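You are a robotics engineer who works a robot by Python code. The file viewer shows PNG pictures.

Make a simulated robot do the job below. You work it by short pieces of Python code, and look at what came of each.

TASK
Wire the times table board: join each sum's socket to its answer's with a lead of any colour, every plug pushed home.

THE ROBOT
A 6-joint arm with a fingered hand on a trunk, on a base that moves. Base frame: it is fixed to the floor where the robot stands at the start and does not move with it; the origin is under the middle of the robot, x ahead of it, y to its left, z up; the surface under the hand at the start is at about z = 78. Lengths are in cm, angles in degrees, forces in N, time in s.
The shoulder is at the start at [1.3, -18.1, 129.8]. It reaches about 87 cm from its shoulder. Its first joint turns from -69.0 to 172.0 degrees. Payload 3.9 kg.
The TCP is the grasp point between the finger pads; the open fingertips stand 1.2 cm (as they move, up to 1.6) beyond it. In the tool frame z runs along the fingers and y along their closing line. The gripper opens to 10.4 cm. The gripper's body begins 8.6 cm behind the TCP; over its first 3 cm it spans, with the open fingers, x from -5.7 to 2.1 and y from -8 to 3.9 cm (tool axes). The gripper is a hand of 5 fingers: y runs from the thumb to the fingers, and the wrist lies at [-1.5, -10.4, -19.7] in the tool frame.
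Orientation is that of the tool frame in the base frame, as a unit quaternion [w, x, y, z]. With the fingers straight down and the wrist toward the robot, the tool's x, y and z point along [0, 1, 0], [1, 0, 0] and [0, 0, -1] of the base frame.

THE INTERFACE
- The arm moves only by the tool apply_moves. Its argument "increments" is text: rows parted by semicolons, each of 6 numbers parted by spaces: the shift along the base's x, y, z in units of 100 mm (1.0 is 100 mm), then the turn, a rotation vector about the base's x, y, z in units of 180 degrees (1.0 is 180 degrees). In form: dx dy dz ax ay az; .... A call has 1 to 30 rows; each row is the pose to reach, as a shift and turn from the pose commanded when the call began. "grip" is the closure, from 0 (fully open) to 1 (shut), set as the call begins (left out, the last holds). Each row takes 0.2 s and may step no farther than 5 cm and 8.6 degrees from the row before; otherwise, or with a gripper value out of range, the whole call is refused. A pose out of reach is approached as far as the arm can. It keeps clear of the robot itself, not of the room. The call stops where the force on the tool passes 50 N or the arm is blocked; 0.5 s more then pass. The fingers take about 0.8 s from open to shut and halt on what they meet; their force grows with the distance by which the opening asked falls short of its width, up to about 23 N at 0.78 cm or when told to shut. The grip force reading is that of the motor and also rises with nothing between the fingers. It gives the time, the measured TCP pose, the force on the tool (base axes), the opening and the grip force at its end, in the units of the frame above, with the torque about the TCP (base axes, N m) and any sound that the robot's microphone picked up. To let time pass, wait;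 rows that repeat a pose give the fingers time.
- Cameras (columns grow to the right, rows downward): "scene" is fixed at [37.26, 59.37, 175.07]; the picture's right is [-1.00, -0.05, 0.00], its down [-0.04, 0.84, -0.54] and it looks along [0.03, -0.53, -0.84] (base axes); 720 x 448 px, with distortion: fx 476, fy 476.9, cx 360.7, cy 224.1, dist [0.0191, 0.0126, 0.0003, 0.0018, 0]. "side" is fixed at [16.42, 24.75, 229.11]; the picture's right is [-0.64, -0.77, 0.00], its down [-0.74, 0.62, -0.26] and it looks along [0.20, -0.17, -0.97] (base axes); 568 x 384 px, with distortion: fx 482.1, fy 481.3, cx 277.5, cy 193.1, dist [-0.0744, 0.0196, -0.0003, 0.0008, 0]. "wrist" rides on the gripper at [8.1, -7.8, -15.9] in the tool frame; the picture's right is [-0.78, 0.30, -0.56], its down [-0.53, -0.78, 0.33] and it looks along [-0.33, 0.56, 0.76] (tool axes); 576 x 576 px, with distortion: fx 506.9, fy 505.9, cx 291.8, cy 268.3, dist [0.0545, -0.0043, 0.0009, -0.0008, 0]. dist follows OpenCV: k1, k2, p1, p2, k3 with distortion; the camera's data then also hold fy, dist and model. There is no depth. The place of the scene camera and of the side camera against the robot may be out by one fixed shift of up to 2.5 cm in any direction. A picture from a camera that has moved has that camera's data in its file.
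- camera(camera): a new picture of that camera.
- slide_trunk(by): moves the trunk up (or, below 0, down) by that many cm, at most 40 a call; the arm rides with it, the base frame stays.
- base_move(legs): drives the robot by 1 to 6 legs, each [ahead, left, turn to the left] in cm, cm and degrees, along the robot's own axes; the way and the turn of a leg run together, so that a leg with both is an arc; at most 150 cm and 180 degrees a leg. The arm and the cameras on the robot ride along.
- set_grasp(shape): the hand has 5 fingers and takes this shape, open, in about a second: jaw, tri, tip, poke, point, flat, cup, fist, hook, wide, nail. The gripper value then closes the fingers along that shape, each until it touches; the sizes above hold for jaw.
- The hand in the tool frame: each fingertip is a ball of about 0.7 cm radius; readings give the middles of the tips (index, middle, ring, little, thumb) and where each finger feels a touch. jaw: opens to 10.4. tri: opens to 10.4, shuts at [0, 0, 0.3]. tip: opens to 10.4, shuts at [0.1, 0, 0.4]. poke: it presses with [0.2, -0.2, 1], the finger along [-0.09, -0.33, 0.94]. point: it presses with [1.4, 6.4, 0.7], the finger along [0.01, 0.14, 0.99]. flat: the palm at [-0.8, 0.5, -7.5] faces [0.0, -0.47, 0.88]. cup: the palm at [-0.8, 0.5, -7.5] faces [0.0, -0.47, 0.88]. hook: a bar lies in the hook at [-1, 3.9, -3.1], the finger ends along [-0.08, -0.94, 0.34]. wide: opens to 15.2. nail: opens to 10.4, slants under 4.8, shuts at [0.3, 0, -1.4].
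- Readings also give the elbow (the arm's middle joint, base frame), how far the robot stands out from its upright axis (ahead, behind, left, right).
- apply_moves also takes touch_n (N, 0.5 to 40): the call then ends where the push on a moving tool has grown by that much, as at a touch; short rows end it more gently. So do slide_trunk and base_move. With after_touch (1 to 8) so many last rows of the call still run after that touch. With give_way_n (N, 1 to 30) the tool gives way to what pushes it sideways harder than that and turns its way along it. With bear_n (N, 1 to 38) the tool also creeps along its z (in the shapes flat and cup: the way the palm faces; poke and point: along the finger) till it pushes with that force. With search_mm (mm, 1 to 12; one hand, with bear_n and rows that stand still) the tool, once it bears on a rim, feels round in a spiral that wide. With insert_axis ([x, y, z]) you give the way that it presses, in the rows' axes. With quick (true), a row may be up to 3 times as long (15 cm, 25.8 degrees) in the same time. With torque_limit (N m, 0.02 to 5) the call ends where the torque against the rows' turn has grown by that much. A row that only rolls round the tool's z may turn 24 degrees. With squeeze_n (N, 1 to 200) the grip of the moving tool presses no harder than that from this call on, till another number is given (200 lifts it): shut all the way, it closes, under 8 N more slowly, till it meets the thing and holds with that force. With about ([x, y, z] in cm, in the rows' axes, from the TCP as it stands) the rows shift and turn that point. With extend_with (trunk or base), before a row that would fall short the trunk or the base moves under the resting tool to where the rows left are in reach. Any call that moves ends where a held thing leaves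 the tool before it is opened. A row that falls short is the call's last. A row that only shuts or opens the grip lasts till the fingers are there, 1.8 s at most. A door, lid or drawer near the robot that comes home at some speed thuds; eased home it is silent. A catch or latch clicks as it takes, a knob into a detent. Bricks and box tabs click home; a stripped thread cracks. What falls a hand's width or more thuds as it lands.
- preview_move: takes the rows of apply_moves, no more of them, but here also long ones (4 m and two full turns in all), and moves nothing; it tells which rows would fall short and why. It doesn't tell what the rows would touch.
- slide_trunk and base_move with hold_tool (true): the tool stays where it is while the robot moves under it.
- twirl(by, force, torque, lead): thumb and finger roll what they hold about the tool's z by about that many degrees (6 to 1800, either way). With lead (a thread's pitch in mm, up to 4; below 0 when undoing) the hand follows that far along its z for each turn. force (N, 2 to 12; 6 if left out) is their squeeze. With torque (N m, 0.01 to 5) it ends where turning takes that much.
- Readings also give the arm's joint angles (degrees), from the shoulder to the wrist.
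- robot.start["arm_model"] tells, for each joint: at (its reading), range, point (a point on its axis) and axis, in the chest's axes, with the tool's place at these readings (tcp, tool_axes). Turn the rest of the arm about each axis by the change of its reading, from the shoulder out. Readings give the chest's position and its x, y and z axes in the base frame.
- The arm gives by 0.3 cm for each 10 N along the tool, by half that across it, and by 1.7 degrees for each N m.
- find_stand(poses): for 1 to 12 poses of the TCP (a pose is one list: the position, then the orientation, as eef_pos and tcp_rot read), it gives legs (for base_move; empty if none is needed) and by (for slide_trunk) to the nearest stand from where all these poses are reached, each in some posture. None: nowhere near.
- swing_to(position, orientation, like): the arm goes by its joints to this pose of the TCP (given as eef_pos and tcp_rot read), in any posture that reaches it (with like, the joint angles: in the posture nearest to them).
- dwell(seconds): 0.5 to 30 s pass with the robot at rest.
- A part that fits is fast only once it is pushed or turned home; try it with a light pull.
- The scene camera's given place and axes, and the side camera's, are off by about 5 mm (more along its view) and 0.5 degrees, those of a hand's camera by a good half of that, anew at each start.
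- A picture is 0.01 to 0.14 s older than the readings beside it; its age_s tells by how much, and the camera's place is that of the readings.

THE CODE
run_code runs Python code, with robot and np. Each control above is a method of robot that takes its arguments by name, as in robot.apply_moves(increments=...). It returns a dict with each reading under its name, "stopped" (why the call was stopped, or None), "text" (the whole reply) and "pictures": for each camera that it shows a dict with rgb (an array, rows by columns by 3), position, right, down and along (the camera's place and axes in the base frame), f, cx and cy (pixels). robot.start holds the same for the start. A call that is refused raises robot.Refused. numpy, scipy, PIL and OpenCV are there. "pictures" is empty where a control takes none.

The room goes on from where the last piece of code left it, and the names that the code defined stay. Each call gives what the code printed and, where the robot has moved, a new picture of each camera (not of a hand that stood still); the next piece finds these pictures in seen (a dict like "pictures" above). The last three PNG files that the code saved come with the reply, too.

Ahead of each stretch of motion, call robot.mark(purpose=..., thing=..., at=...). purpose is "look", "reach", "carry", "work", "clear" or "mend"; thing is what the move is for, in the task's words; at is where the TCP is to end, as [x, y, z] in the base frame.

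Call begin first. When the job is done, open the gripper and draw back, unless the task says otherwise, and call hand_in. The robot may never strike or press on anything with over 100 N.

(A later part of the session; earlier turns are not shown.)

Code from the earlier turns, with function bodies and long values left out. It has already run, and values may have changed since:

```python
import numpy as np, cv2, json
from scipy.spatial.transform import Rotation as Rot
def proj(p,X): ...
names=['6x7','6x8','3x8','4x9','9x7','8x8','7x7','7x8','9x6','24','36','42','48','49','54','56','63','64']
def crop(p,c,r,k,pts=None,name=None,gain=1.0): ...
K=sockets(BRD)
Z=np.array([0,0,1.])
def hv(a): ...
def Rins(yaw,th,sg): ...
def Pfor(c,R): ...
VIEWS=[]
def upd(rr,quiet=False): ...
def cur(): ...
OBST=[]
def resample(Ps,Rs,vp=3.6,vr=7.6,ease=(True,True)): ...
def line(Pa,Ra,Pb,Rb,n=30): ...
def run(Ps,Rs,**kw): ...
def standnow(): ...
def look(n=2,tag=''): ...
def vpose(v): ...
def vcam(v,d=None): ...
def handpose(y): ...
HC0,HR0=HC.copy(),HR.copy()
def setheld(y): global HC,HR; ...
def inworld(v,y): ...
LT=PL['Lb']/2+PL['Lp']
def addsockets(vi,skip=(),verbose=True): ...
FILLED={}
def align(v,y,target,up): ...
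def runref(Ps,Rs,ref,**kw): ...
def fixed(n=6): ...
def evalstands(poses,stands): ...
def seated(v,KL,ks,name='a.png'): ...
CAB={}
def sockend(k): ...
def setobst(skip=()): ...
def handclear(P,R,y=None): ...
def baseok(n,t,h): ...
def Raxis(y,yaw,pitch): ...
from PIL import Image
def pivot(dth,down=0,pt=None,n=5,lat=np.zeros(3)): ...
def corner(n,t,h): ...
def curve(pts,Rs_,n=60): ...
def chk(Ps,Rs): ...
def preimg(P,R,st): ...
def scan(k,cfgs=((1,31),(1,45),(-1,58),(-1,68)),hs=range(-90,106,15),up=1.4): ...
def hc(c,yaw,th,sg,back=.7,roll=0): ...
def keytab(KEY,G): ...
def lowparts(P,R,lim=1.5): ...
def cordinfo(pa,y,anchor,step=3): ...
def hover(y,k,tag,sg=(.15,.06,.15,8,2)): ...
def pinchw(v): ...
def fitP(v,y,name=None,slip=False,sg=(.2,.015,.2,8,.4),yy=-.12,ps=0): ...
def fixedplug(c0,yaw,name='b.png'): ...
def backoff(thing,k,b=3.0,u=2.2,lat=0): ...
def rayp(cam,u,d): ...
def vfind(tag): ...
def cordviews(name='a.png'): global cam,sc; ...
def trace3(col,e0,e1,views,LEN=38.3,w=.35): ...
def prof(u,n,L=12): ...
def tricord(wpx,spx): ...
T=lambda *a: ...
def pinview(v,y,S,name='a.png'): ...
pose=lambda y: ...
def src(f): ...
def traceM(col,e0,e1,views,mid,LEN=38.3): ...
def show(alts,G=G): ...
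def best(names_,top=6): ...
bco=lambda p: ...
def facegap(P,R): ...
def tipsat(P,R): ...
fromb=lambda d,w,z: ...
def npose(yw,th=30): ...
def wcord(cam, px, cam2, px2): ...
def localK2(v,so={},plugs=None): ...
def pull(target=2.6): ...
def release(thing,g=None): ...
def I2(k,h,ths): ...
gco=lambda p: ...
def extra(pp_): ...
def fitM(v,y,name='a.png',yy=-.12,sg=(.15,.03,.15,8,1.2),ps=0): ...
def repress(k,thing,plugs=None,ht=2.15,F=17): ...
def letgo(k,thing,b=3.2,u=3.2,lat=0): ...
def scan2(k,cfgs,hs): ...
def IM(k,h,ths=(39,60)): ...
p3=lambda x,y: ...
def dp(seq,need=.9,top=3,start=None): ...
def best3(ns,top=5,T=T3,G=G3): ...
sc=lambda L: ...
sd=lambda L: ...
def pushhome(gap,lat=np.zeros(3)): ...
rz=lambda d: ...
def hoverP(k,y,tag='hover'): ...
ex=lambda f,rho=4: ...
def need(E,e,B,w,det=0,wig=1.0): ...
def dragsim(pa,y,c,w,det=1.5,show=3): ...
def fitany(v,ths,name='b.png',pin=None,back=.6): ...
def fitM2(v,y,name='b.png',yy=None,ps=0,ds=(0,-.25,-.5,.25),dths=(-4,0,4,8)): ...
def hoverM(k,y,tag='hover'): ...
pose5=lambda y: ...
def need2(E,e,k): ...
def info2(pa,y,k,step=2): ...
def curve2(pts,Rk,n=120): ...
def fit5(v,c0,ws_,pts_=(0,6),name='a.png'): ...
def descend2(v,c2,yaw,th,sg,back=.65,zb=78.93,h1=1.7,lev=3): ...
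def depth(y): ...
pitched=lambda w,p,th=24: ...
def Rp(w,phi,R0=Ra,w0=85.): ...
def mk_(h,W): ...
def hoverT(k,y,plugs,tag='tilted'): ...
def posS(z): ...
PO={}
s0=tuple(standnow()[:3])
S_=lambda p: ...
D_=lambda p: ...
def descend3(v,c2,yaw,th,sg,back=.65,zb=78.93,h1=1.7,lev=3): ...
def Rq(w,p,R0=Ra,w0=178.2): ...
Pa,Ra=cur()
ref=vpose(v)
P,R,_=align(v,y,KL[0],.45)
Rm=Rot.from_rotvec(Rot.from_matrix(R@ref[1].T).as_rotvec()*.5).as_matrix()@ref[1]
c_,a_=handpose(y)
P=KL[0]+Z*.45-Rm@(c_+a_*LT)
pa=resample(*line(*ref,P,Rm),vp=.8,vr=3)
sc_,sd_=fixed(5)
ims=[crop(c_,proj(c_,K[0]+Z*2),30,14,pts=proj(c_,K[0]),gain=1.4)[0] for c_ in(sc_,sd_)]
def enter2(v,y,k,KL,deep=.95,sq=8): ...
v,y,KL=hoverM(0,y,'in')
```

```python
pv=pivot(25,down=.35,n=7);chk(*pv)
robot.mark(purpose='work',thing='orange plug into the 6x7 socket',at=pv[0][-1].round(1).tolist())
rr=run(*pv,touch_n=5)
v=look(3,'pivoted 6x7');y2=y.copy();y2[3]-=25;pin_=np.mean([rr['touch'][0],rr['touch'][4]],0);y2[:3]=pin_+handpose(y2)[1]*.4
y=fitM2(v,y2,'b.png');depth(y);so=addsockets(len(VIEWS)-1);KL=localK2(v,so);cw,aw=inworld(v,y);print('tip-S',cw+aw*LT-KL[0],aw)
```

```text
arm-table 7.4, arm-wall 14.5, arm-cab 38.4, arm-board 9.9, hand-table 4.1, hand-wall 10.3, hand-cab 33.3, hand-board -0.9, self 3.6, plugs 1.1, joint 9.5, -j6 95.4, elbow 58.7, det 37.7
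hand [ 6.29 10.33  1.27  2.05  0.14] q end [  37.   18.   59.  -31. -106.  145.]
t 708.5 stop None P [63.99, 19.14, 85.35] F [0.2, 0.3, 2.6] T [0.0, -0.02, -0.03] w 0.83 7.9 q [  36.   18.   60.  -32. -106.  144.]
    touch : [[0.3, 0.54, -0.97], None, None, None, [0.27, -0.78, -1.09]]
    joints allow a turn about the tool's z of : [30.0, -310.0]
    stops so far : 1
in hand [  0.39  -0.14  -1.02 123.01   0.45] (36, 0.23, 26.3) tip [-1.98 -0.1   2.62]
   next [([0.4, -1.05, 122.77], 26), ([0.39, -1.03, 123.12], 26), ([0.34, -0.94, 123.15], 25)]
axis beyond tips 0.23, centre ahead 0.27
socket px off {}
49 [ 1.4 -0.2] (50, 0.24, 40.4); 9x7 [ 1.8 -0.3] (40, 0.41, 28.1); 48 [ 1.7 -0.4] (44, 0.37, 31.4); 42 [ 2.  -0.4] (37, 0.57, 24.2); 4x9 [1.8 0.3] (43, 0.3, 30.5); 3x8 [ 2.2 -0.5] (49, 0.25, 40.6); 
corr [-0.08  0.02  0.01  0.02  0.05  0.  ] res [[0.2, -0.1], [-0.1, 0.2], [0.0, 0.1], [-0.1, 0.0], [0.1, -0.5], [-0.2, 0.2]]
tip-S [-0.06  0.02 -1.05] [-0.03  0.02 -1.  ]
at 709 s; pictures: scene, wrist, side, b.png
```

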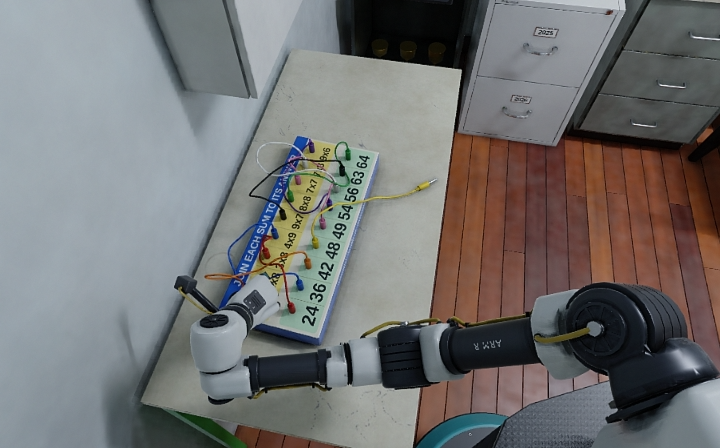

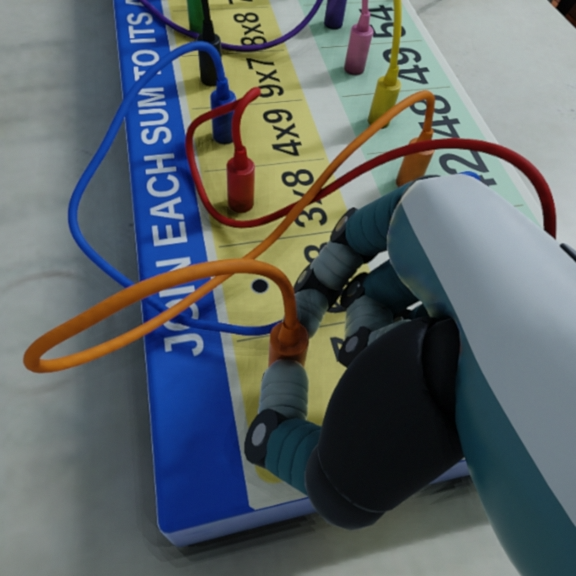

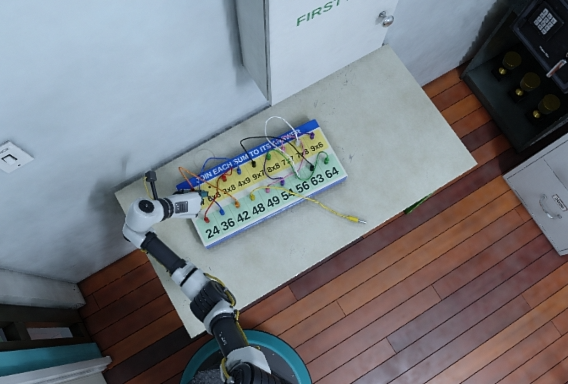

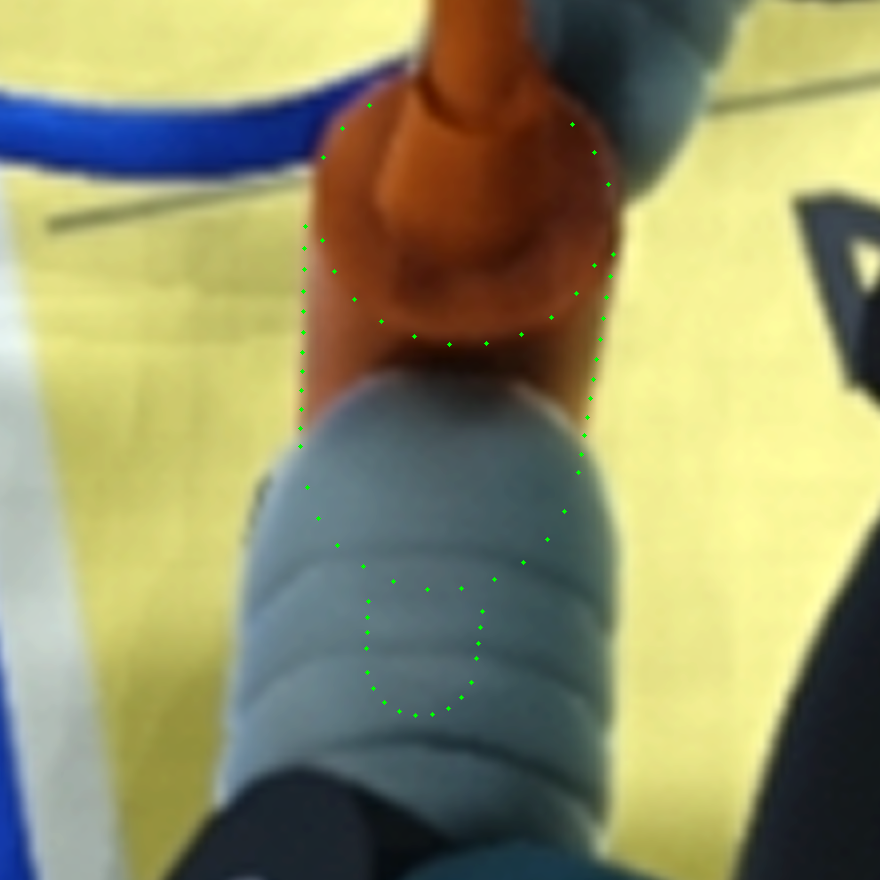

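```python
gap=(cw+aw*1.35)[2]-KL[0][2];print(gap)
robot.mark(purpose='work',thing='orange plug into the 6x7 socket: push home',at=(cur()[0]-Z*gap).round(1).tolist())
ok=pushhome(gap,np.array([-.03,.03,0]));print(ok)
v=look(3,'orange pushed');KL=localK2(v,addsockets(len(VIEWS)-1));seated(v,KL,[0])
```

```text
1.9501385042038493
t 711.8 stop None P [63.82, 19.25, 83.39] F [-1.8, 2.8, 11.0] T [-0.01, 0.02, -0.01] w 0.84 20.0 q [  36.   17.   57.  -32. -103.  146.]
    touch : [[0.28, 0.5, -0.87], None, None, None, [0.28, -0.84, -1.08]]
    joints allow a turn about the tool's z of : [30.0, -310.0]
    heard : snap
    stops so far : 1
t 712.3 stop None P [64.01, 19.3, 83.32] F [-0.7, 3.6, 13.8] T [0.0, 0.01, -0.01] w 0.84 19.8 q [  36.   17.   56.  -32. -103.  147.]
    touch : [[0.22, 0.53, -0.91], None, None, None, [0.22, -0.92, -0.96]]
    joints allow a turn about the tool's z of : [30.0, -310.0]
    stops so far : 1
t 713.0 stop None P [64.02, 19.31, 83.28] F [-3.3, 4.8, 18.9] T [0.0, 0.03, 0.0] w 0.87 20.3 q [  37.   17.   55.  -32. -103.  147.]
    touch : [[0.17, 0.53, -0.89], None, None, None, [0.21, -0.76, -0.96]]
    joints allow a turn about the tool's z of : [30.0, -310.0]
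    stops so far : 1
pushed 2.07 heard ['snap', None, None] tips z [84.64 84.82]
True
socket px off {}
9x7 [ 1.1 -0.1] (41, 0.5, 24.4); 48 [ 0.5 -0.5] (45, 0.5, 31.9); 42 [-0.  -0.5] (49, 0.46, 36.1); 4x9 [ 0.4 -0.7] (34, 0.42, 22.7); 3x8 [ 0.7 -1.2] (49, 0.3, 40.6); 
corr [-0.04 -0.07 -0.01  0.01 -0.01 -0.06] res [[-0.3, -0.3], [-0.2, 0.0], [0.2, -0.1], [0.3, 0.1], [-0.1, 0.3]]
6x7 gap [ 0.23  0.04 -0.02] (29, 0.48, 16.3)
at 713 s; pictures: scene, wrist, side, a.png
```

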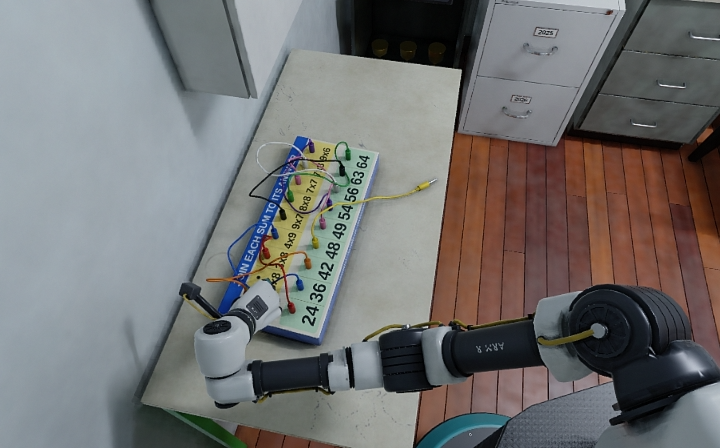

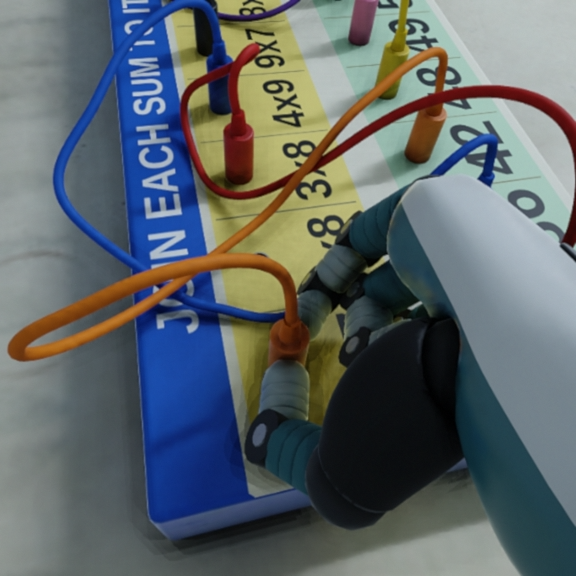

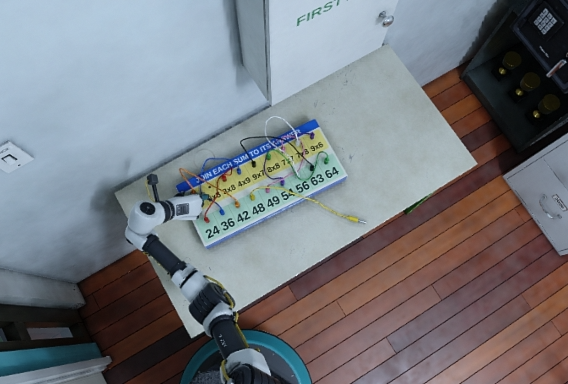

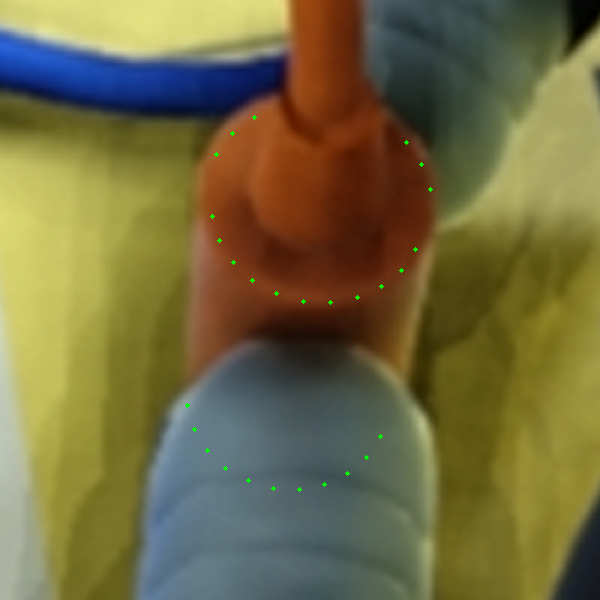

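```python
FILLED[0]='orange';setheld(None)
v=letgo(0,'orange plug in the 6x7 socket',2.6,4.2)
sc_,sd_=fixed(6)
ims=[crop(c_,proj(c_,np.array([62,14,86.])),50,9,gain=1.2)[0] for c_ in(sc_,sd_)];Image.fromarray(np.hstack(ims)).save('b.png')
Image.fromarray(cv2.resize(np.clip(v['rgb']*1.3,0,255).astype(np.uint8),None,fx=2,fy=2,interpolation=cv2.INTER_CUBIC)).save('c.png')
```

```text
t 714.4 stop None P [63.97, 19.23, 82.95] F [-0.1, 0.8, 0.1] T [0.04, 0.03, 0.0] w 2.74 0.1 q [  36.   17.   56.  -32. -103.  146.]
    joints allow a turn about the tool's z of : [30.0, -310.0]
    stops so far : 1
t 716.5 stop None P [61.96, 20.91, 87.13] F [0.6, 0.2, 0.4] T [0.02, 0.02, 0.0] w 2.46 0.1 q [  34.   16.   68.  -33. -112.  142.]
    joints allow a turn about the tool's z of : [10.0, -260.0]
    stops so far : 1
socket px off {1: [0.4, 0.1]}
49 [ 0.3 -0. ] (51, 0.25, 41.6); 8x8 [ 0.6 -0.1] (45, 0.43, 30.7); 9x7 [0.6 0.6] (48, 0.55, 30.5); 48 [ 0.4 -0.2] (45, 0.24, 34.7); 42 [0.1 0. ] (45, 0.53, 32.8); 4x9 [0.4 0.4] (47, 0.27, 37.8); 3x8 [ 0.7 -0.2] (50, 0.37, 39.0); 
corr [-0.01 -0.01 -0.03  0.    0.04 -0.01] res [[0.1, -0.1], [0.0, 0.1], [-0.1, 0.3], [-0.1, -0.5], [-0.0, 0.2], [0.2, -0.0], [0.0, -0.3], [-0.2, 0.2]]
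6x7 gap [ 0.06  0.03 -0.  ] (50, 0.28, 35.2)
at 716 s; pictures: scene, wrist, side, a.png, b.png, c.png
```

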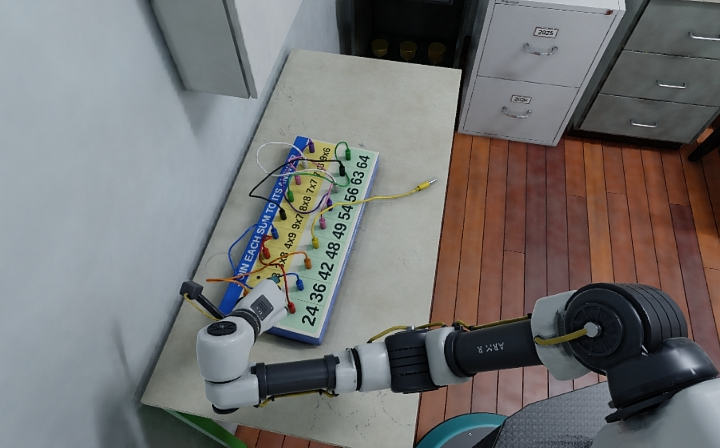

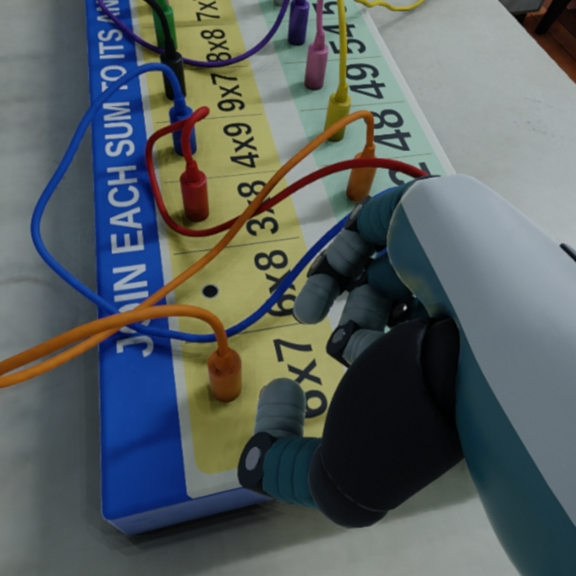

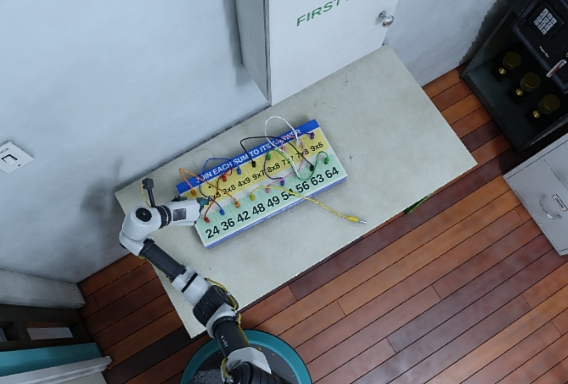

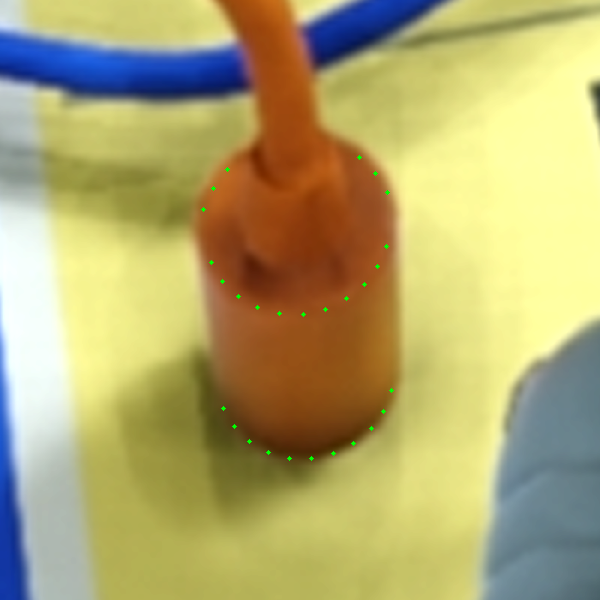

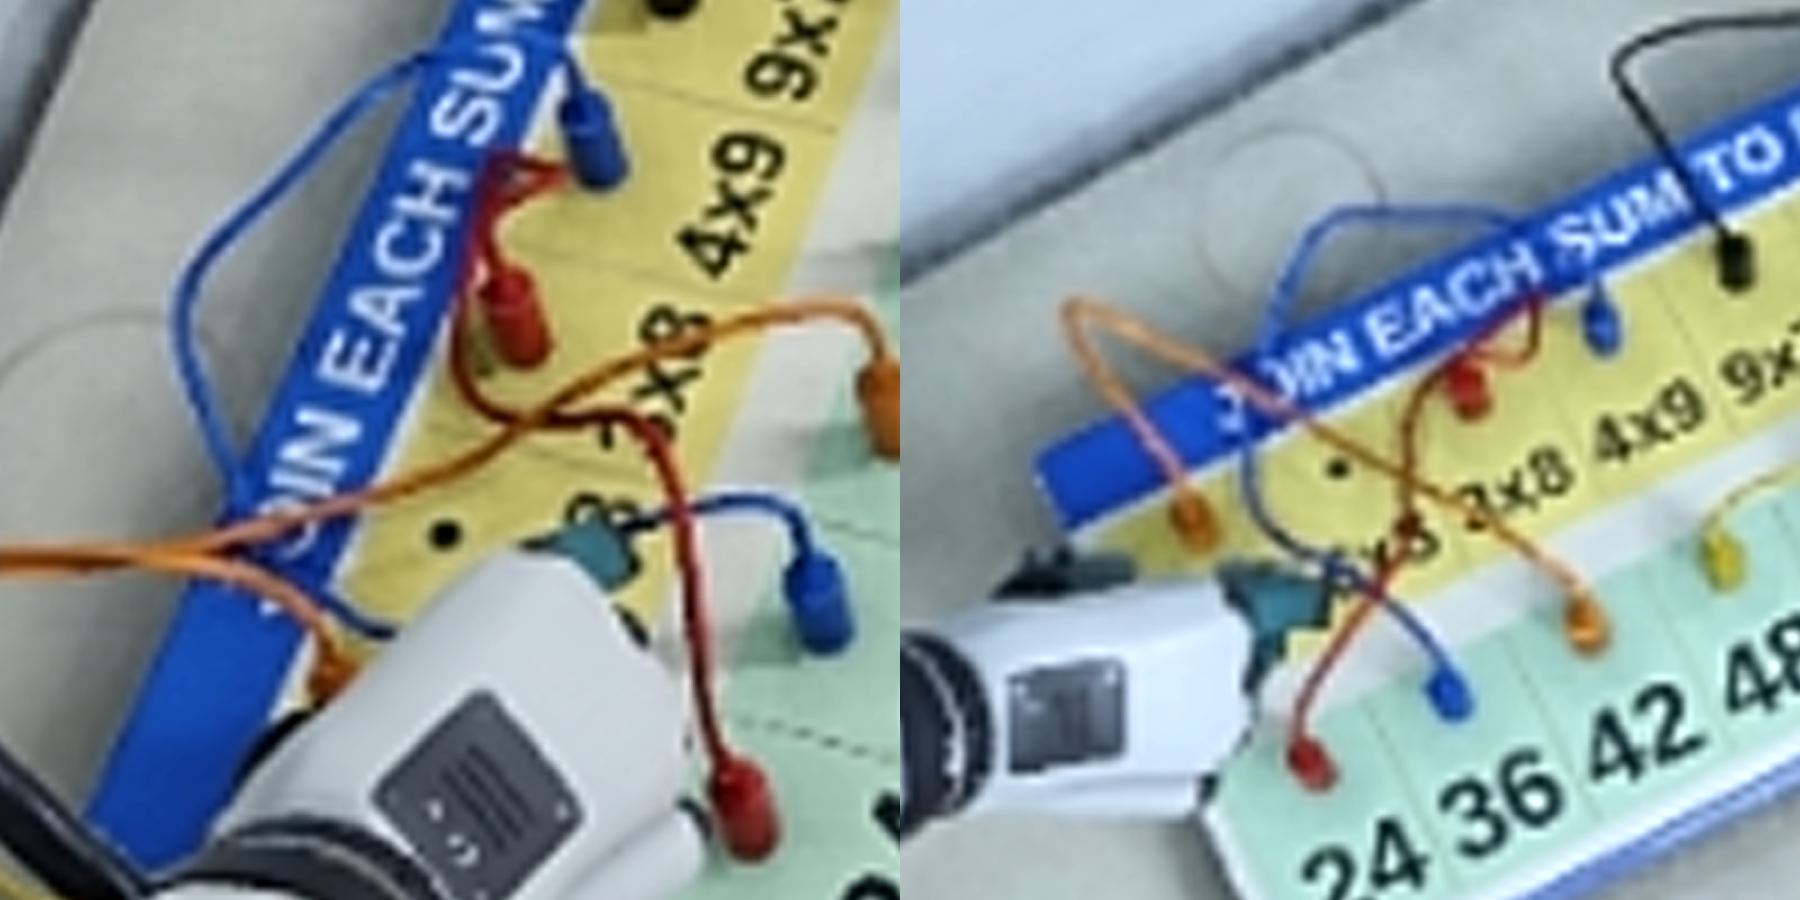

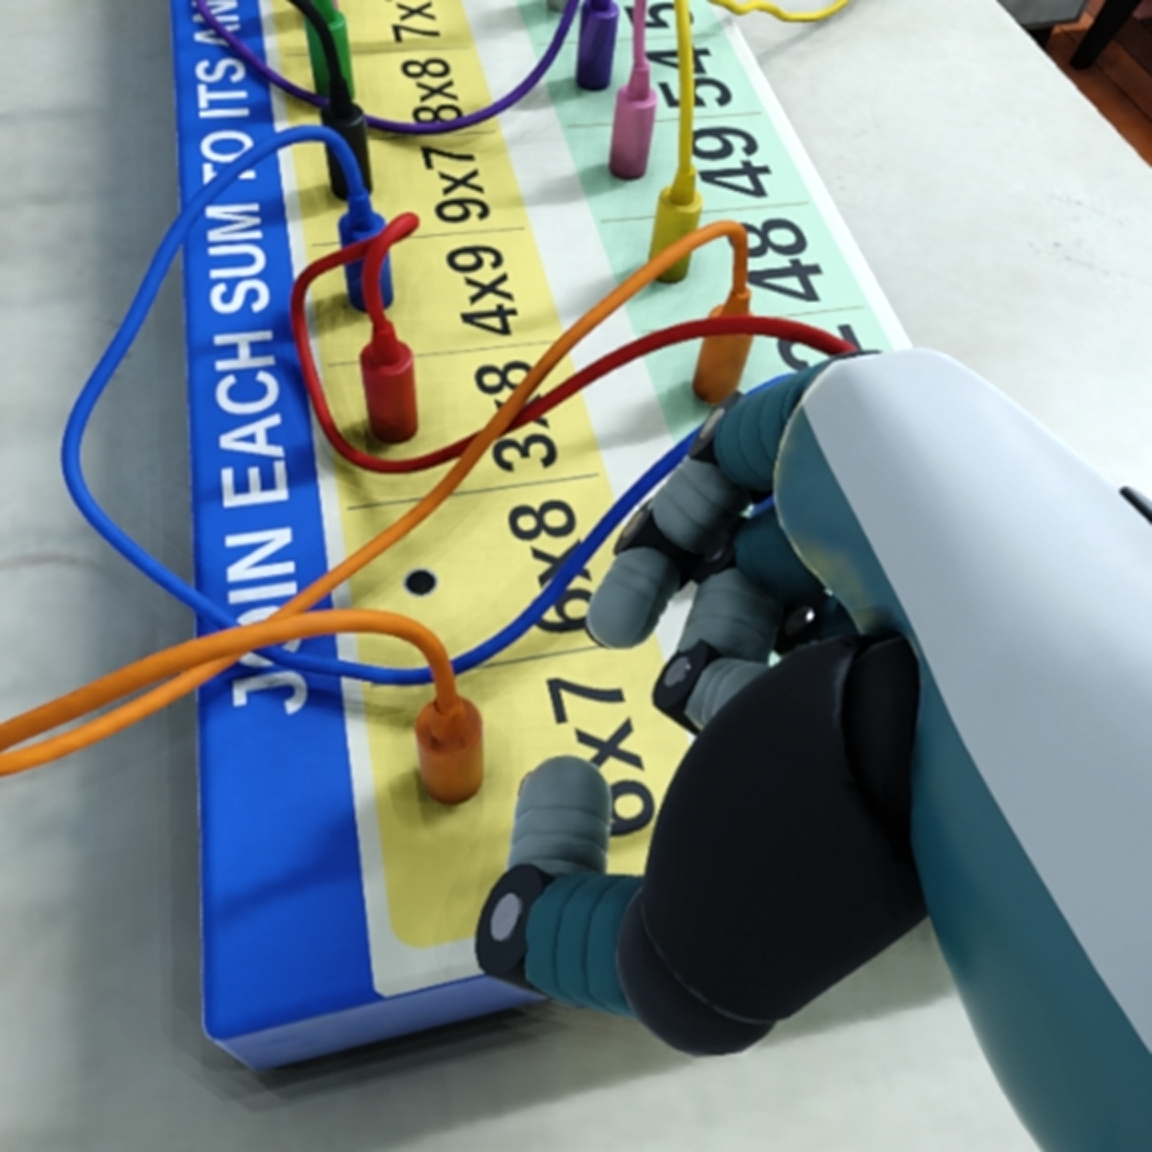

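```python
camw=vcam(v)
us=proj(sc_,np.array([62,14,86.])).round()-50;ud=proj(sd_,np.array([62,14,86.])).round()-50
S_=lambda p:us+(np.array(p,float)+.5)/9-.5;D_=lambda p:ud+(np.array(p,float)-[900,0]+.5)/9-.5;W_=lambda p:np.array(p,float)/2-.25
traceM('orange',sockend(11),sockend(0),[(camw,W_([(742,270),(735,230),(700,240),(640,280),(570,340),(520,400),(470,460),(420,510),(360,560),(300,602),(220,665),(100,725),(20,762),(100,690),(220,647),(320,622),(400,628),(438,665)])),(sc_,S_([(875,335),(830,308),(750,320),(650,355),(560,398),(480,455),(400,488),(300,515),(200,545),(50,555),(220,568),(290,605)])),(sd_,D_([(1565,575),(1500,520),(1410,480),(1340,450),(1260,395),(1180,350),(1110,315),(1075,300),(1080,350),(1120,410),(1170,480)]))],[(55,11.5,88.5),(60,13,86),(66,15.5,85),(72,20,85),(72,21.5,90),(67,20,90.5)])
traceM('blue',sockend(3),sockend(10),[(camw,W_([(352,165),(320,133),(270,150),(200,205),(150,285),(90,390),(72,460),(100,520),(170,585),(240,630),(320,665),(400,676),(470,660),(550,590),(620,510),(690,445),(780,378)])),(sc_,S_([(570,70),(430,58),(340,125),(250,200),(190,280),(185,350),(235,480),(330,605),(390,632),(640,520),(740,498),(795,520)])),(sd_,D_([(1595,280),(1520,220),(1420,212),(1335,215),(1290,270),(1265,350),(1248,450),(1260,520),(1320,565),(1390,605),(1430,655)]))],CAB['blue'][8:-7:6])
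for n in('orange','blue','red'):
    C_=CAB[n];Cf=curve(C_,np.eye(3),400)[0];dd=np.linalg.norm((Cf-K[1])[:,:2],axis=1);i=dd.argmin();print(n,'nearest to 6x8: %.2f'%dd[i],Cf[i].round(1),(Cf[i]-K[1]).round(2));print(C_[::3].round(1).tolist())
setobst()
def plan2d(name,P=None,R=None,xl=(48,76),yl=(30,0),k=32,zmax=92):
    im=np.full(((xl[1]-xl[0])*k,(yl[0]-yl[1])*k,3),255,np.uint8);f=lambda p:(int((yl[0]-p[1])*k),int((xl[1]-p[0])*k))
    if P is not None:
        Cs=HC0@R.T+P
        for i in np.argsort(-(Cs[:,2]-HR0)):
            b=Cs[i,2]-HR0[i]
            if b<zmax:g=int(np.clip(90+(b-83)*18,60,240));cv2.circle(im,f(Cs[i]),int(HR0[i]*k),(g//2+100,g,g),-1)
    cols=dict(orange=(255,130,0),blue=(0,0,255),red=(220,0,0),yellow=(200,180,0))
    for n,C_ in CAB.items():
        cv2.polylines(im,[np.array([f(p) for p in C_])],False,cols.get(n,(120,120,120)),int(.35*k)//2)
        for p in C_[::3]:cv2.putText(im,'%.0f'%p[2],f(p+[.2,-.2,0]),0,.45,cols.get(n,(120,120,120)),1)
    for k_ in range(18):cv2.circle(im,f(K[k_]),int(.68*k),(0,0,0),3 if k_ in FILLED else 1)
    if name:Image.fromarray(im).save(name)
    return im
R=Rins(-52,42,-1);a=plan2d(None,Pfor(K[1]+Z*3.9,R),R,zmax=90);R=Rins(-52,66,-1);b=plan2d(None,Pfor(K[1]+Z*1.8,R),R,zmax=90);Image.fromarray(np.hstack([a,b])).save('a.png')
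```

```text
cost 12.73725156246232
cost 12.839743938282243
orange nearest to 6x8: 0.25 [62.8 14.4 85.7] [ 0.09 -0.24  2.53]
[[52.3, 11.6, 85.8], [52.8, 11.5, 88.2], [54.6, 11.7, 89.2], [57.8, 12.7, 88.2], [60.9, 13.8, 86.5], [63.5, 14.6, 85.4], [66.2, 15.4, 84.9], [69.2, 16.4, 85.2], [71.3, 17.5, 86.6], [71.9, 18.6, 88.6], [70.9, 19.2, 90.4], [68.7, 19.4, 91.4], [66.2, 19.5, 91.3], [64.4, 19.5, 90.0], [63.9, 19.7, 87.6]]
blue nearest to 6x8: 3.07 [64.5 17.2 83.9] [1.76 2.51 0.75]
[[60.5, 4.5, 85.8], [60.9, 4.2, 88.0], [62.4, 4.1, 88.7], [64.8, 5.1, 87.6], [67.3, 6.8, 86.4], [68.9, 8.7, 86.0], [69.3, 10.6, 85.4], [68.5, 12.6, 84.3], [66.9, 14.9, 83.6], [64.7, 17.0, 83.8], [62.6, 18.0, 85.0], [60.2, 17.8, 86.9], [57.3, 17.0, 88.8], [54.9, 16.4, 89.2], [53.6, 16.6, 87.5]]
red nearest to 6x8: 2.61 [61.3 12.5 85.6] [-1.49 -2.14  2.45]
[[54.6, 21.8, 85.8], [54.7, 21.7, 88.5], [55.0, 20.7, 90.8], [55.6, 18.4, 91.9], [56.5, 16.2, 91.5], [57.7, 14.6, 89.7], [59.3, 13.5, 87.7], [61.1, 12.6, 85.7], [62.5, 11.2, 84.1], [63.1, 9.1, 83.4], [62.9, 6.6, 84.2], [62.0, 5.1, 86.1], [60.6, 5.9, 88.3], [60.2, 7.7, 89.0], [61.2, 9.2, 87.5]]
at 716 s; pictures: a.png
```

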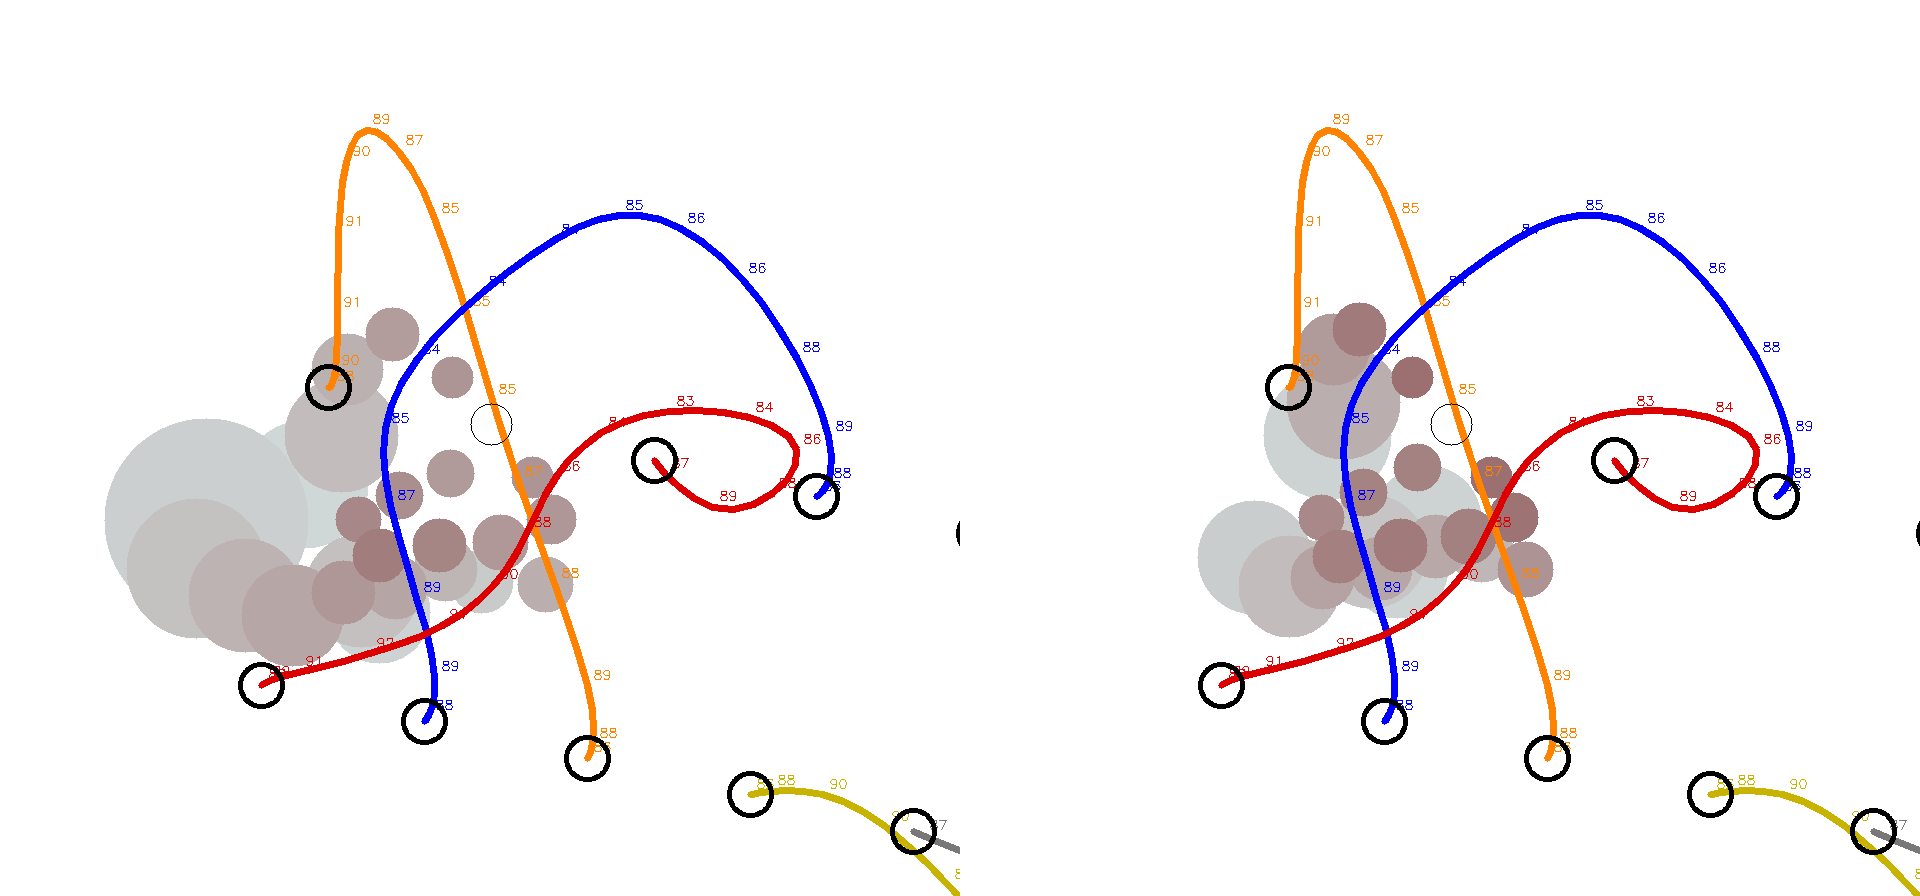

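```python
print(np.c_[HC0,HR0].round(1).tolist())
HCs=HC0.copy()
for i,c_ in enumerate(HC0):
    if c_[2]>-4.4 and c_[0]>-.6:
        w_=np.clip((c_[2]+5.5)/4,0,1);HCs[i,1]-=np.sign(c_[1])*1.3*w_
hard=[o_ for o_ in OBST if o_[1]>0];HP=np.array([o_[0] for o_ in hard]);HRd=np.array([o_[1] for o_ in hard])
CF={n:curve(CAB[n],np.eye(3),130)[0] for n in('orange','blue','red')}
def cl(P,R):
    C_=HCs@R.T+P;f=lambda X,r:(np.linalg.norm(C_[:,None]-X,axis=-1)-HR0[:,None]-r).min()
    return np.array([f(HP,HRd),(C_[:,2]-HR0).min()-83.12,f(CF['orange'][:70],.18),f(CF['orange'][80:],.18),f(CF['blue'],.18),f(CF['red'],.18)])
nrm=hv(-73);st=tuple(standnow());tipc=np.array([.3,0,-1.42])
for sg,h,th in[(-1,-43,60),(-1,-43,72),(-1,-20,75),(-1,0,75),(-1,17,80),(-1,-73,80),(-1,-73,90),(1,-73,90),(1,-73,75),(1,-100,75),(1,-45,90),(1,-130,70),(1,-160,70)]:
    R=Rins(h,th,sg);best=None
    for xc in(61.5,62.5,63.5,64.5,65.5,66.5,67.5):
        pc=CF['orange'][np.abs(CF['orange'][:60,0]-xc).argmin()]
        for off in np.arange(1.0,3.2,.2):
            p0=pc-nrm*off-Z*.25
            if min(cl(p0-R@tipc+Z*u,R)[2] for u in(0,1,2,3,4))>.15:break
        c0=np.min([cl(p0-R@tipc+Z*u,R) for u in(0,2,4)],0);c1=np.min([cl(p0+nrm*s-R@tipc,R) for s in(1.5,3,4.3)],0)
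        sc1=min(c0[0],c1[0],1.5)+.3*(min(c0[3],c1[3],0)+min(c0[4],c1[4],0)+min(c0[5],c1[5],0))
        if best is None or sc1>best[0]:best=(sc1,xc,off,c0,c1,p0)
    s1,q1=evalstands([(best[5]-R@tipc,R)],[st]);print(sg,h,th,'score %.1f x %.1f off %.1f'%best[:3],best[3].round(1),best[4].round(1),'reach %.1f'%s1[0,0],q1[0,0].round())
```

```text
[[-1.5, -6.0, -14.0, 3.8], [-1.5, -3.2, -11.8, 3.2], [0.3, -2.2, -11.5, 2.2], [-3.6, -2.2, -11.5, 2.2], [0.6, 1.8, -8.3, 1.7], [-1.5, 1.5, -8.5, 1.8], [-4.2, 0.8, -9.0, 1.6], [0.6, -0.3, -10.0, 1.8], [-4.0, -0.6, -10.2, 1.8], [0.0, -2.2, -9.0, 2.0], [0.0, -2.7, -6.5, 1.8], [8.6, -8.8, -17.4, 2.0], [5.0, -8.3, -16.5, 1.2], [-0.9, 2.4, -9.0, 1.6], [-1.5, -0.5, -12.0, 2.2], [-0.9, 0.3, -3.1, 0.8], [-0.9, 3.0, -3.2, 0.9], [-2.5, -0.1, -3.9, 0.8], [-2.8, 1.9, -3.6, 0.9], [-3.8, -0.3, -4.7, 0.7], [-4.2, 1.0, -4.6, 0.8], [-4.1, 1.2, -6.8, 1.0], [-2.6, 2.1, -6.3, 1.0], [-0.9, 2.6, -5.7, 1.0], [0.1, 3.4, -1.8, 0.8], [0.2, 4.9, -3.8, 0.9], [0.4, 3.6, -6.0, 1.0], [0.1, -4.2, -2.3, 0.8], [0.0, -4.2, -4.6, 1.2], [0.2, 2.0, -1.4, 0.7], [0.2, -2.0, -1.4, 0.7]]
-1 -43 60 score -0.4 x 61.5 off 2.2 [ 0.4  2.1  0.3  0.5 -0.7 -1.6] [ 0.3  2.1 -0.7  0.  -0.8 -1.7] reach 1.5 [  30.   22.   63.  -27. -106.  143.]
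-1 -43 72 score -0.4 x 61.5 off 2.6 [ 0.3  2.1  0.2  0.2 -0.6 -1.1] [ 0.6  2.1 -0.9 -0.2 -0.6 -1.4] reach 0.7 [  36.   23.   58.  -20. -111.  136.]
-1 -20 75 score -0.3 x 61.5 off 3.0 [ 1.4  2.2 -0.6  1.6 -0.5 -1.1] [ 0.2  2.2 -0.7  1.2 -0.4 -0.6] reach 1.6 [  26.   26.   74.  -17. -105.  117.]
-1 0 75 score -0.4 x 66.5 off 3.0 [ 0.3  0.8 -0.  -0.4 -0.6  1.5] [ 0.3  0.8 -0.5 -1.6  0.   0.2] reach 3.0 [ 28.  25.  68. -17. -89. 102.]
-1 17 80 score -0.4 x 61.5 off 3.0 [ 2.3  2.2 -0.6  3.4 -0.1 -0.7] [-0.1  2.2 -0.7  3.3 -0.4 -0.8] reach 2.8 [ 12.  35.  90.  -2. -92.  90.]
-1 -73 80 score -0.4 x 63.5 off 1.0 [ 0.9  1.4  0.3  0.1 -0.6 -0.1] [ 0.   1.4 -0.9  0.6  0.1 -0.8] reach -9.0 [0. 0. 0. 0. 0. 0.]
-1 -73 90 score 0.1 x 65.5 off 1.0 [ 0.2  1.   0.2 -0.3  0.3  0.9] [ 0.3  1.  -0.5  0.1  0.4  0.2] reach -9.0 [0. 0. 0. 0. 0. 0.]
1 -73 90 score 1.3 x 66.5 off 1.8 [ 1.8  0.9  0.2 -0.5  0.2  2.1] [ 1.6  0.9 -0.9  0.3 -0.3  1.4] reach 2.6 [ 18.  49.  74.  53. -60. -12.]
1 -73 75 score 0.9 x 66.5 off 1.4 [ 2.1  0.9  0.3 -1.6  0.3  2.3] [ 1.8  0.9 -0.8 -0.4 -0.3  1.5] reach 2.2 [ 14.  45.  81.  33. -59.  -8.]
1 -100 75 score 1.0 x 63.5 off 2.2 [ 1.9  1.4  0.3 -0.5 -0.7  1.6] [ 1.8  1.4 -0.6  0.7 -0.3 -0.6] reach 2.3 [ 10.  41.  89.  12. -71.  25.]
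1 -45 90 score 0.6 x 66.5 off 3.0 [ 1.   0.9  0.3 -1.4  0.5  2.3] [ 1.9  0.9 -0.7 -0.9  0.2  1.9] reach 3.2 [ 30.  47.  60.  68. -73. -51.]
1 -130 70 score 1.4 x 62.5 off 3.0 [ 2.1  1.8  0.3 -0.1 -0.2  1.2] [ 1.5  1.8 -0.3  1.1 -0.4  0.6] reach 3.1 [ 22.  29.  78. -13. -90.  42.]
1 -160 70 score 0.9 x 62.5 off 3.0 [ 1.7  1.8 -0.2  0.4 -0.5  0.5] [ 1.   1.8 -0.3 -0.  -0.2  0.6] reach 2.4 [  36.   24.   58.  -22. -100.   63.]
at 716 s; pictures: none, as the robot has not moved
```

```python
res=[]
for h in(-135,-125,-115,-105,-95):
  for th in(70,78,86):
    R=Rins(h,th,1)
    for xc in(62,63,64,65):
        pc=CF['orange'][np.abs(CF['orange'][:60,0]-xc).argmin()]
        for off in np.arange(1.0,3.6,.15):
            p0=pc-nrm*off;p0[2]=85.1
            if min(cl(p0-R@tipc+Z*u,R)[2] for u in(0,1,2,3,4))>.25:break
        c0=np.min([cl(p0-R@tipc+Z*u,R) for u in(0,2,4,6)],0);c1=np.min([cl(p0+nrm*s-R@tipc,R) for s in(1.5,3,4.3)],0)
        res.append((min(c0[0],c1[0],1.5)+.4*(min(c0[3],c1[3],.2)+min(c0[4],c1[4],.2)+min(c0[5],c1[5],.2))+min(c0[2]-.25,0),h,th,xc,off,c0,c1,p0))
res.sort(key=lambda a:-a[0])
for r_ in res[:6]:print('%.2f'%r_[0],r_[1:4],'%.1f'%r_[4],r_[5].round(1),r_[6].round(1),r_[7].round(1))
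_,h,th,xc,off,_,_,p0=res[0];Rs_=Rins(h,th,1);keep=HC0;HC0=HCs
Image.fromarray(np.hstack([plan2d(None,p0-Rs_@tipc+nrm*s,Rs_,zmax=89.5) for s in(0,4.3)])).save('a.png');HC0=keep
```

```text
1.44 (-95, 86, 65) 2.0 [ 1.4  1.3  0.3  0.1 -0.2  2.3] [ 2.   1.3 -0.9  1.5  0.5  0.2] [64.3 17.  85.1]
1.34 (-105, 86, 64) 2.5 [ 1.4  1.3  0.3  0.4 -0.4  1.7] [ 1.6  1.3 -0.7  1.7 -0.2  0. ] [63.3 17.2 85.1]
1.28 (-125, 78, 63) 3.1 [ 1.6  1.3  0.4  0.1 -0.3  1. ] [ 1.3  1.3 -0.6  1.3 -0.4  0.8] [62.2 17.5 85.1]
1.23 (-105, 78, 64) 2.3 [ 1.5  1.3  0.3 -0.4 -0.3  2.2] [ 2.   1.3 -0.7  0.9 -0.3  0.1] [63.3 17.  85.1]
1.17 (-125, 70, 63) 2.9 [ 1.6  1.4  0.3 -0.7 -0.3  1.6] [ 1.8  1.4 -0.5  0.5 -0.3  0.9] [62.3 17.3 85.1]
1.15 (-115, 78, 63) 2.8 [ 1.7  1.3  0.3 -0.  -0.   1.2] [ 1.4  1.3 -0.5  1.2 -0.7  0.4] [62.3 17.2 85.1]
at 716 s; pictures: a.png
```

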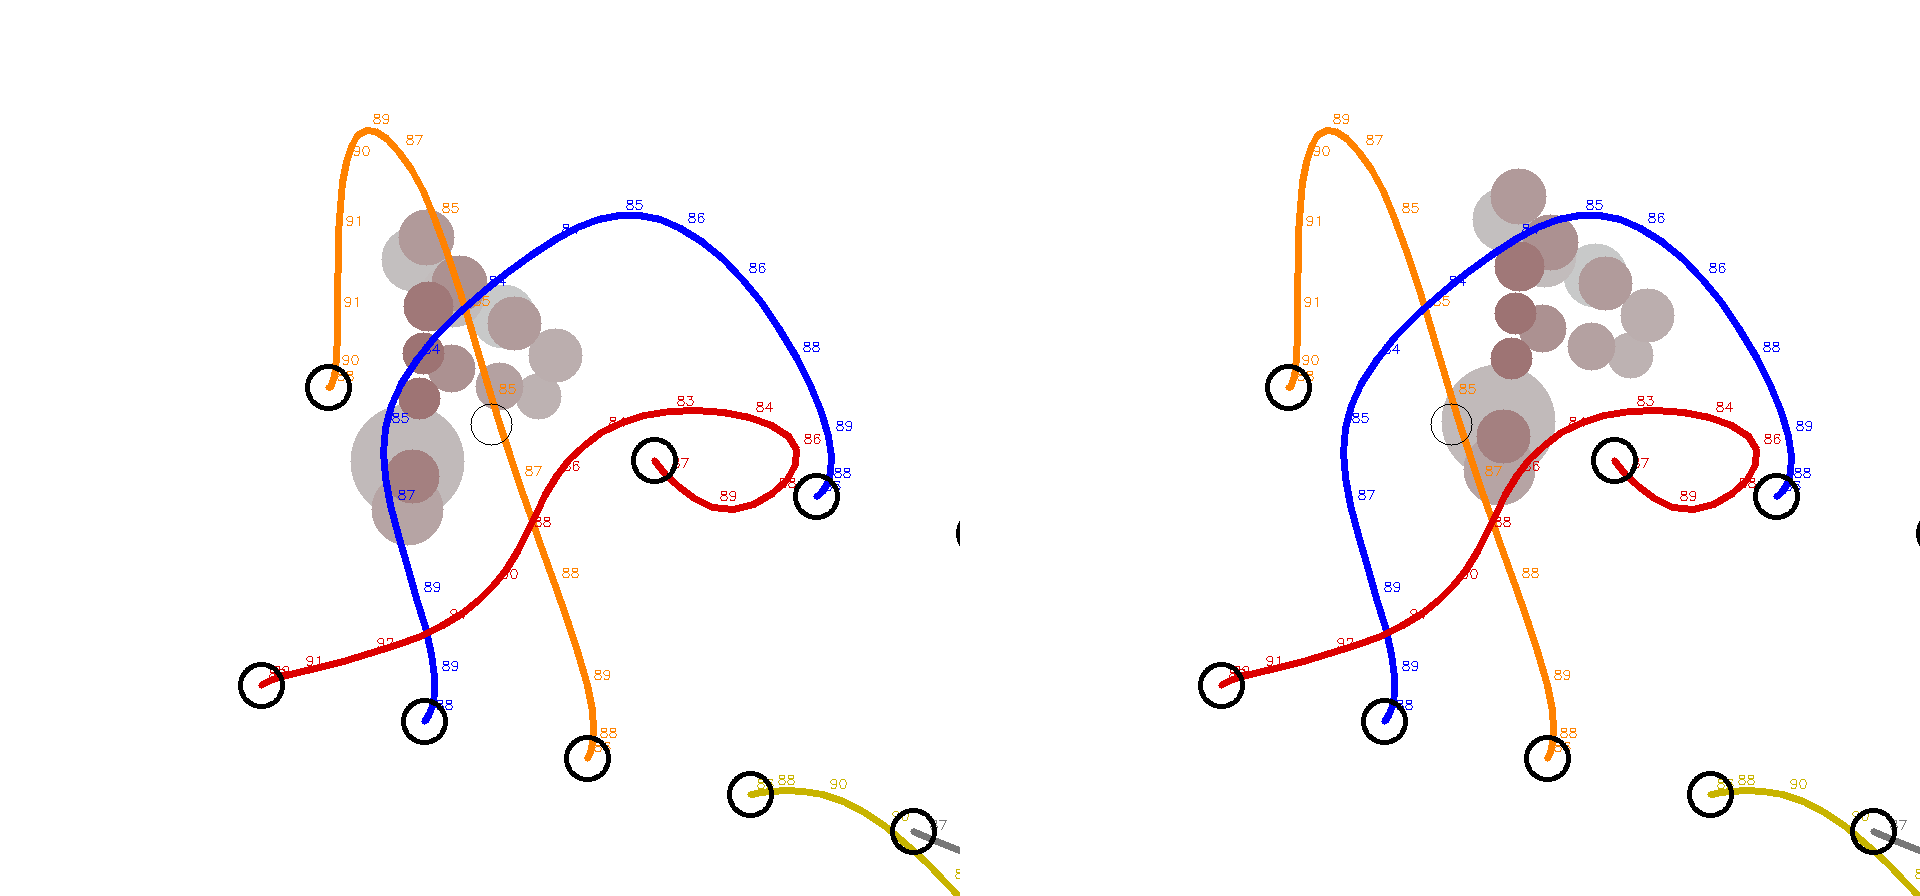

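```python
Rs_=Rins(-95,85,1);p0=np.array([63.8,16.9,85.05]);p1=np.array([64.7,12.1,84.45])
for p in(p0+Z*6,p0+Z*3,p0,p0*.7+p1*.3,p0*.3+p1*.7,p1):print(p.round(1),cl(p-Rs_@tipc,Rs_).round(1))
s1,q1=evalstands([(p-Rs_@tipc,Rs_) for p in(p0,p1)],[s0+(z,) for z in(-7.5,0,1.5,3)]);print(s1.round(1),q1[1].round())
for n in('y34','y40'):print(n,evalstands(PO[n],[s0+(z,) for z in(0,1.5,3)])[0].min(0).round(1))
```

```text
[63.8 16.9 91. ] [4.6 7.3 5.  1.9 3.4 2.9]
[63.8 16.9 88. ] [2.4 4.3 2.5 1.4 1.  1.9]
[63.8 16.9 85. ] [ 1.6  1.3  0.3  0.1 -0.5  2.1]
[64.1 15.5 84.9] [ 2.4  1.1 -0.5  1.4  0.6  0.9]
[64.4 13.5 84.6] [ 1.8  0.8 -0.4  3.3  0.8 -0.4]
[64.7 12.1 84.4] [ 1.1  0.7 -0.   4.7  0.8 -0.9]
[[2.2 2.2 2.2 2.2]
 [2.5 2.5 2.5 2.5]] [[ 10.  50.  79.  34. -58.  17.]
 [ 14.  42.  66.  30. -49.  10.]
 [ 15.  40.  63.  29. -47.   9.]
 [ 16.  39.  59.  29. -45.   7.]]
y34 [-9.   0.1  1.5]
y40 [-9.   1.5  2.1]
at 716 s; pictures: none, as the robot has not moved
```

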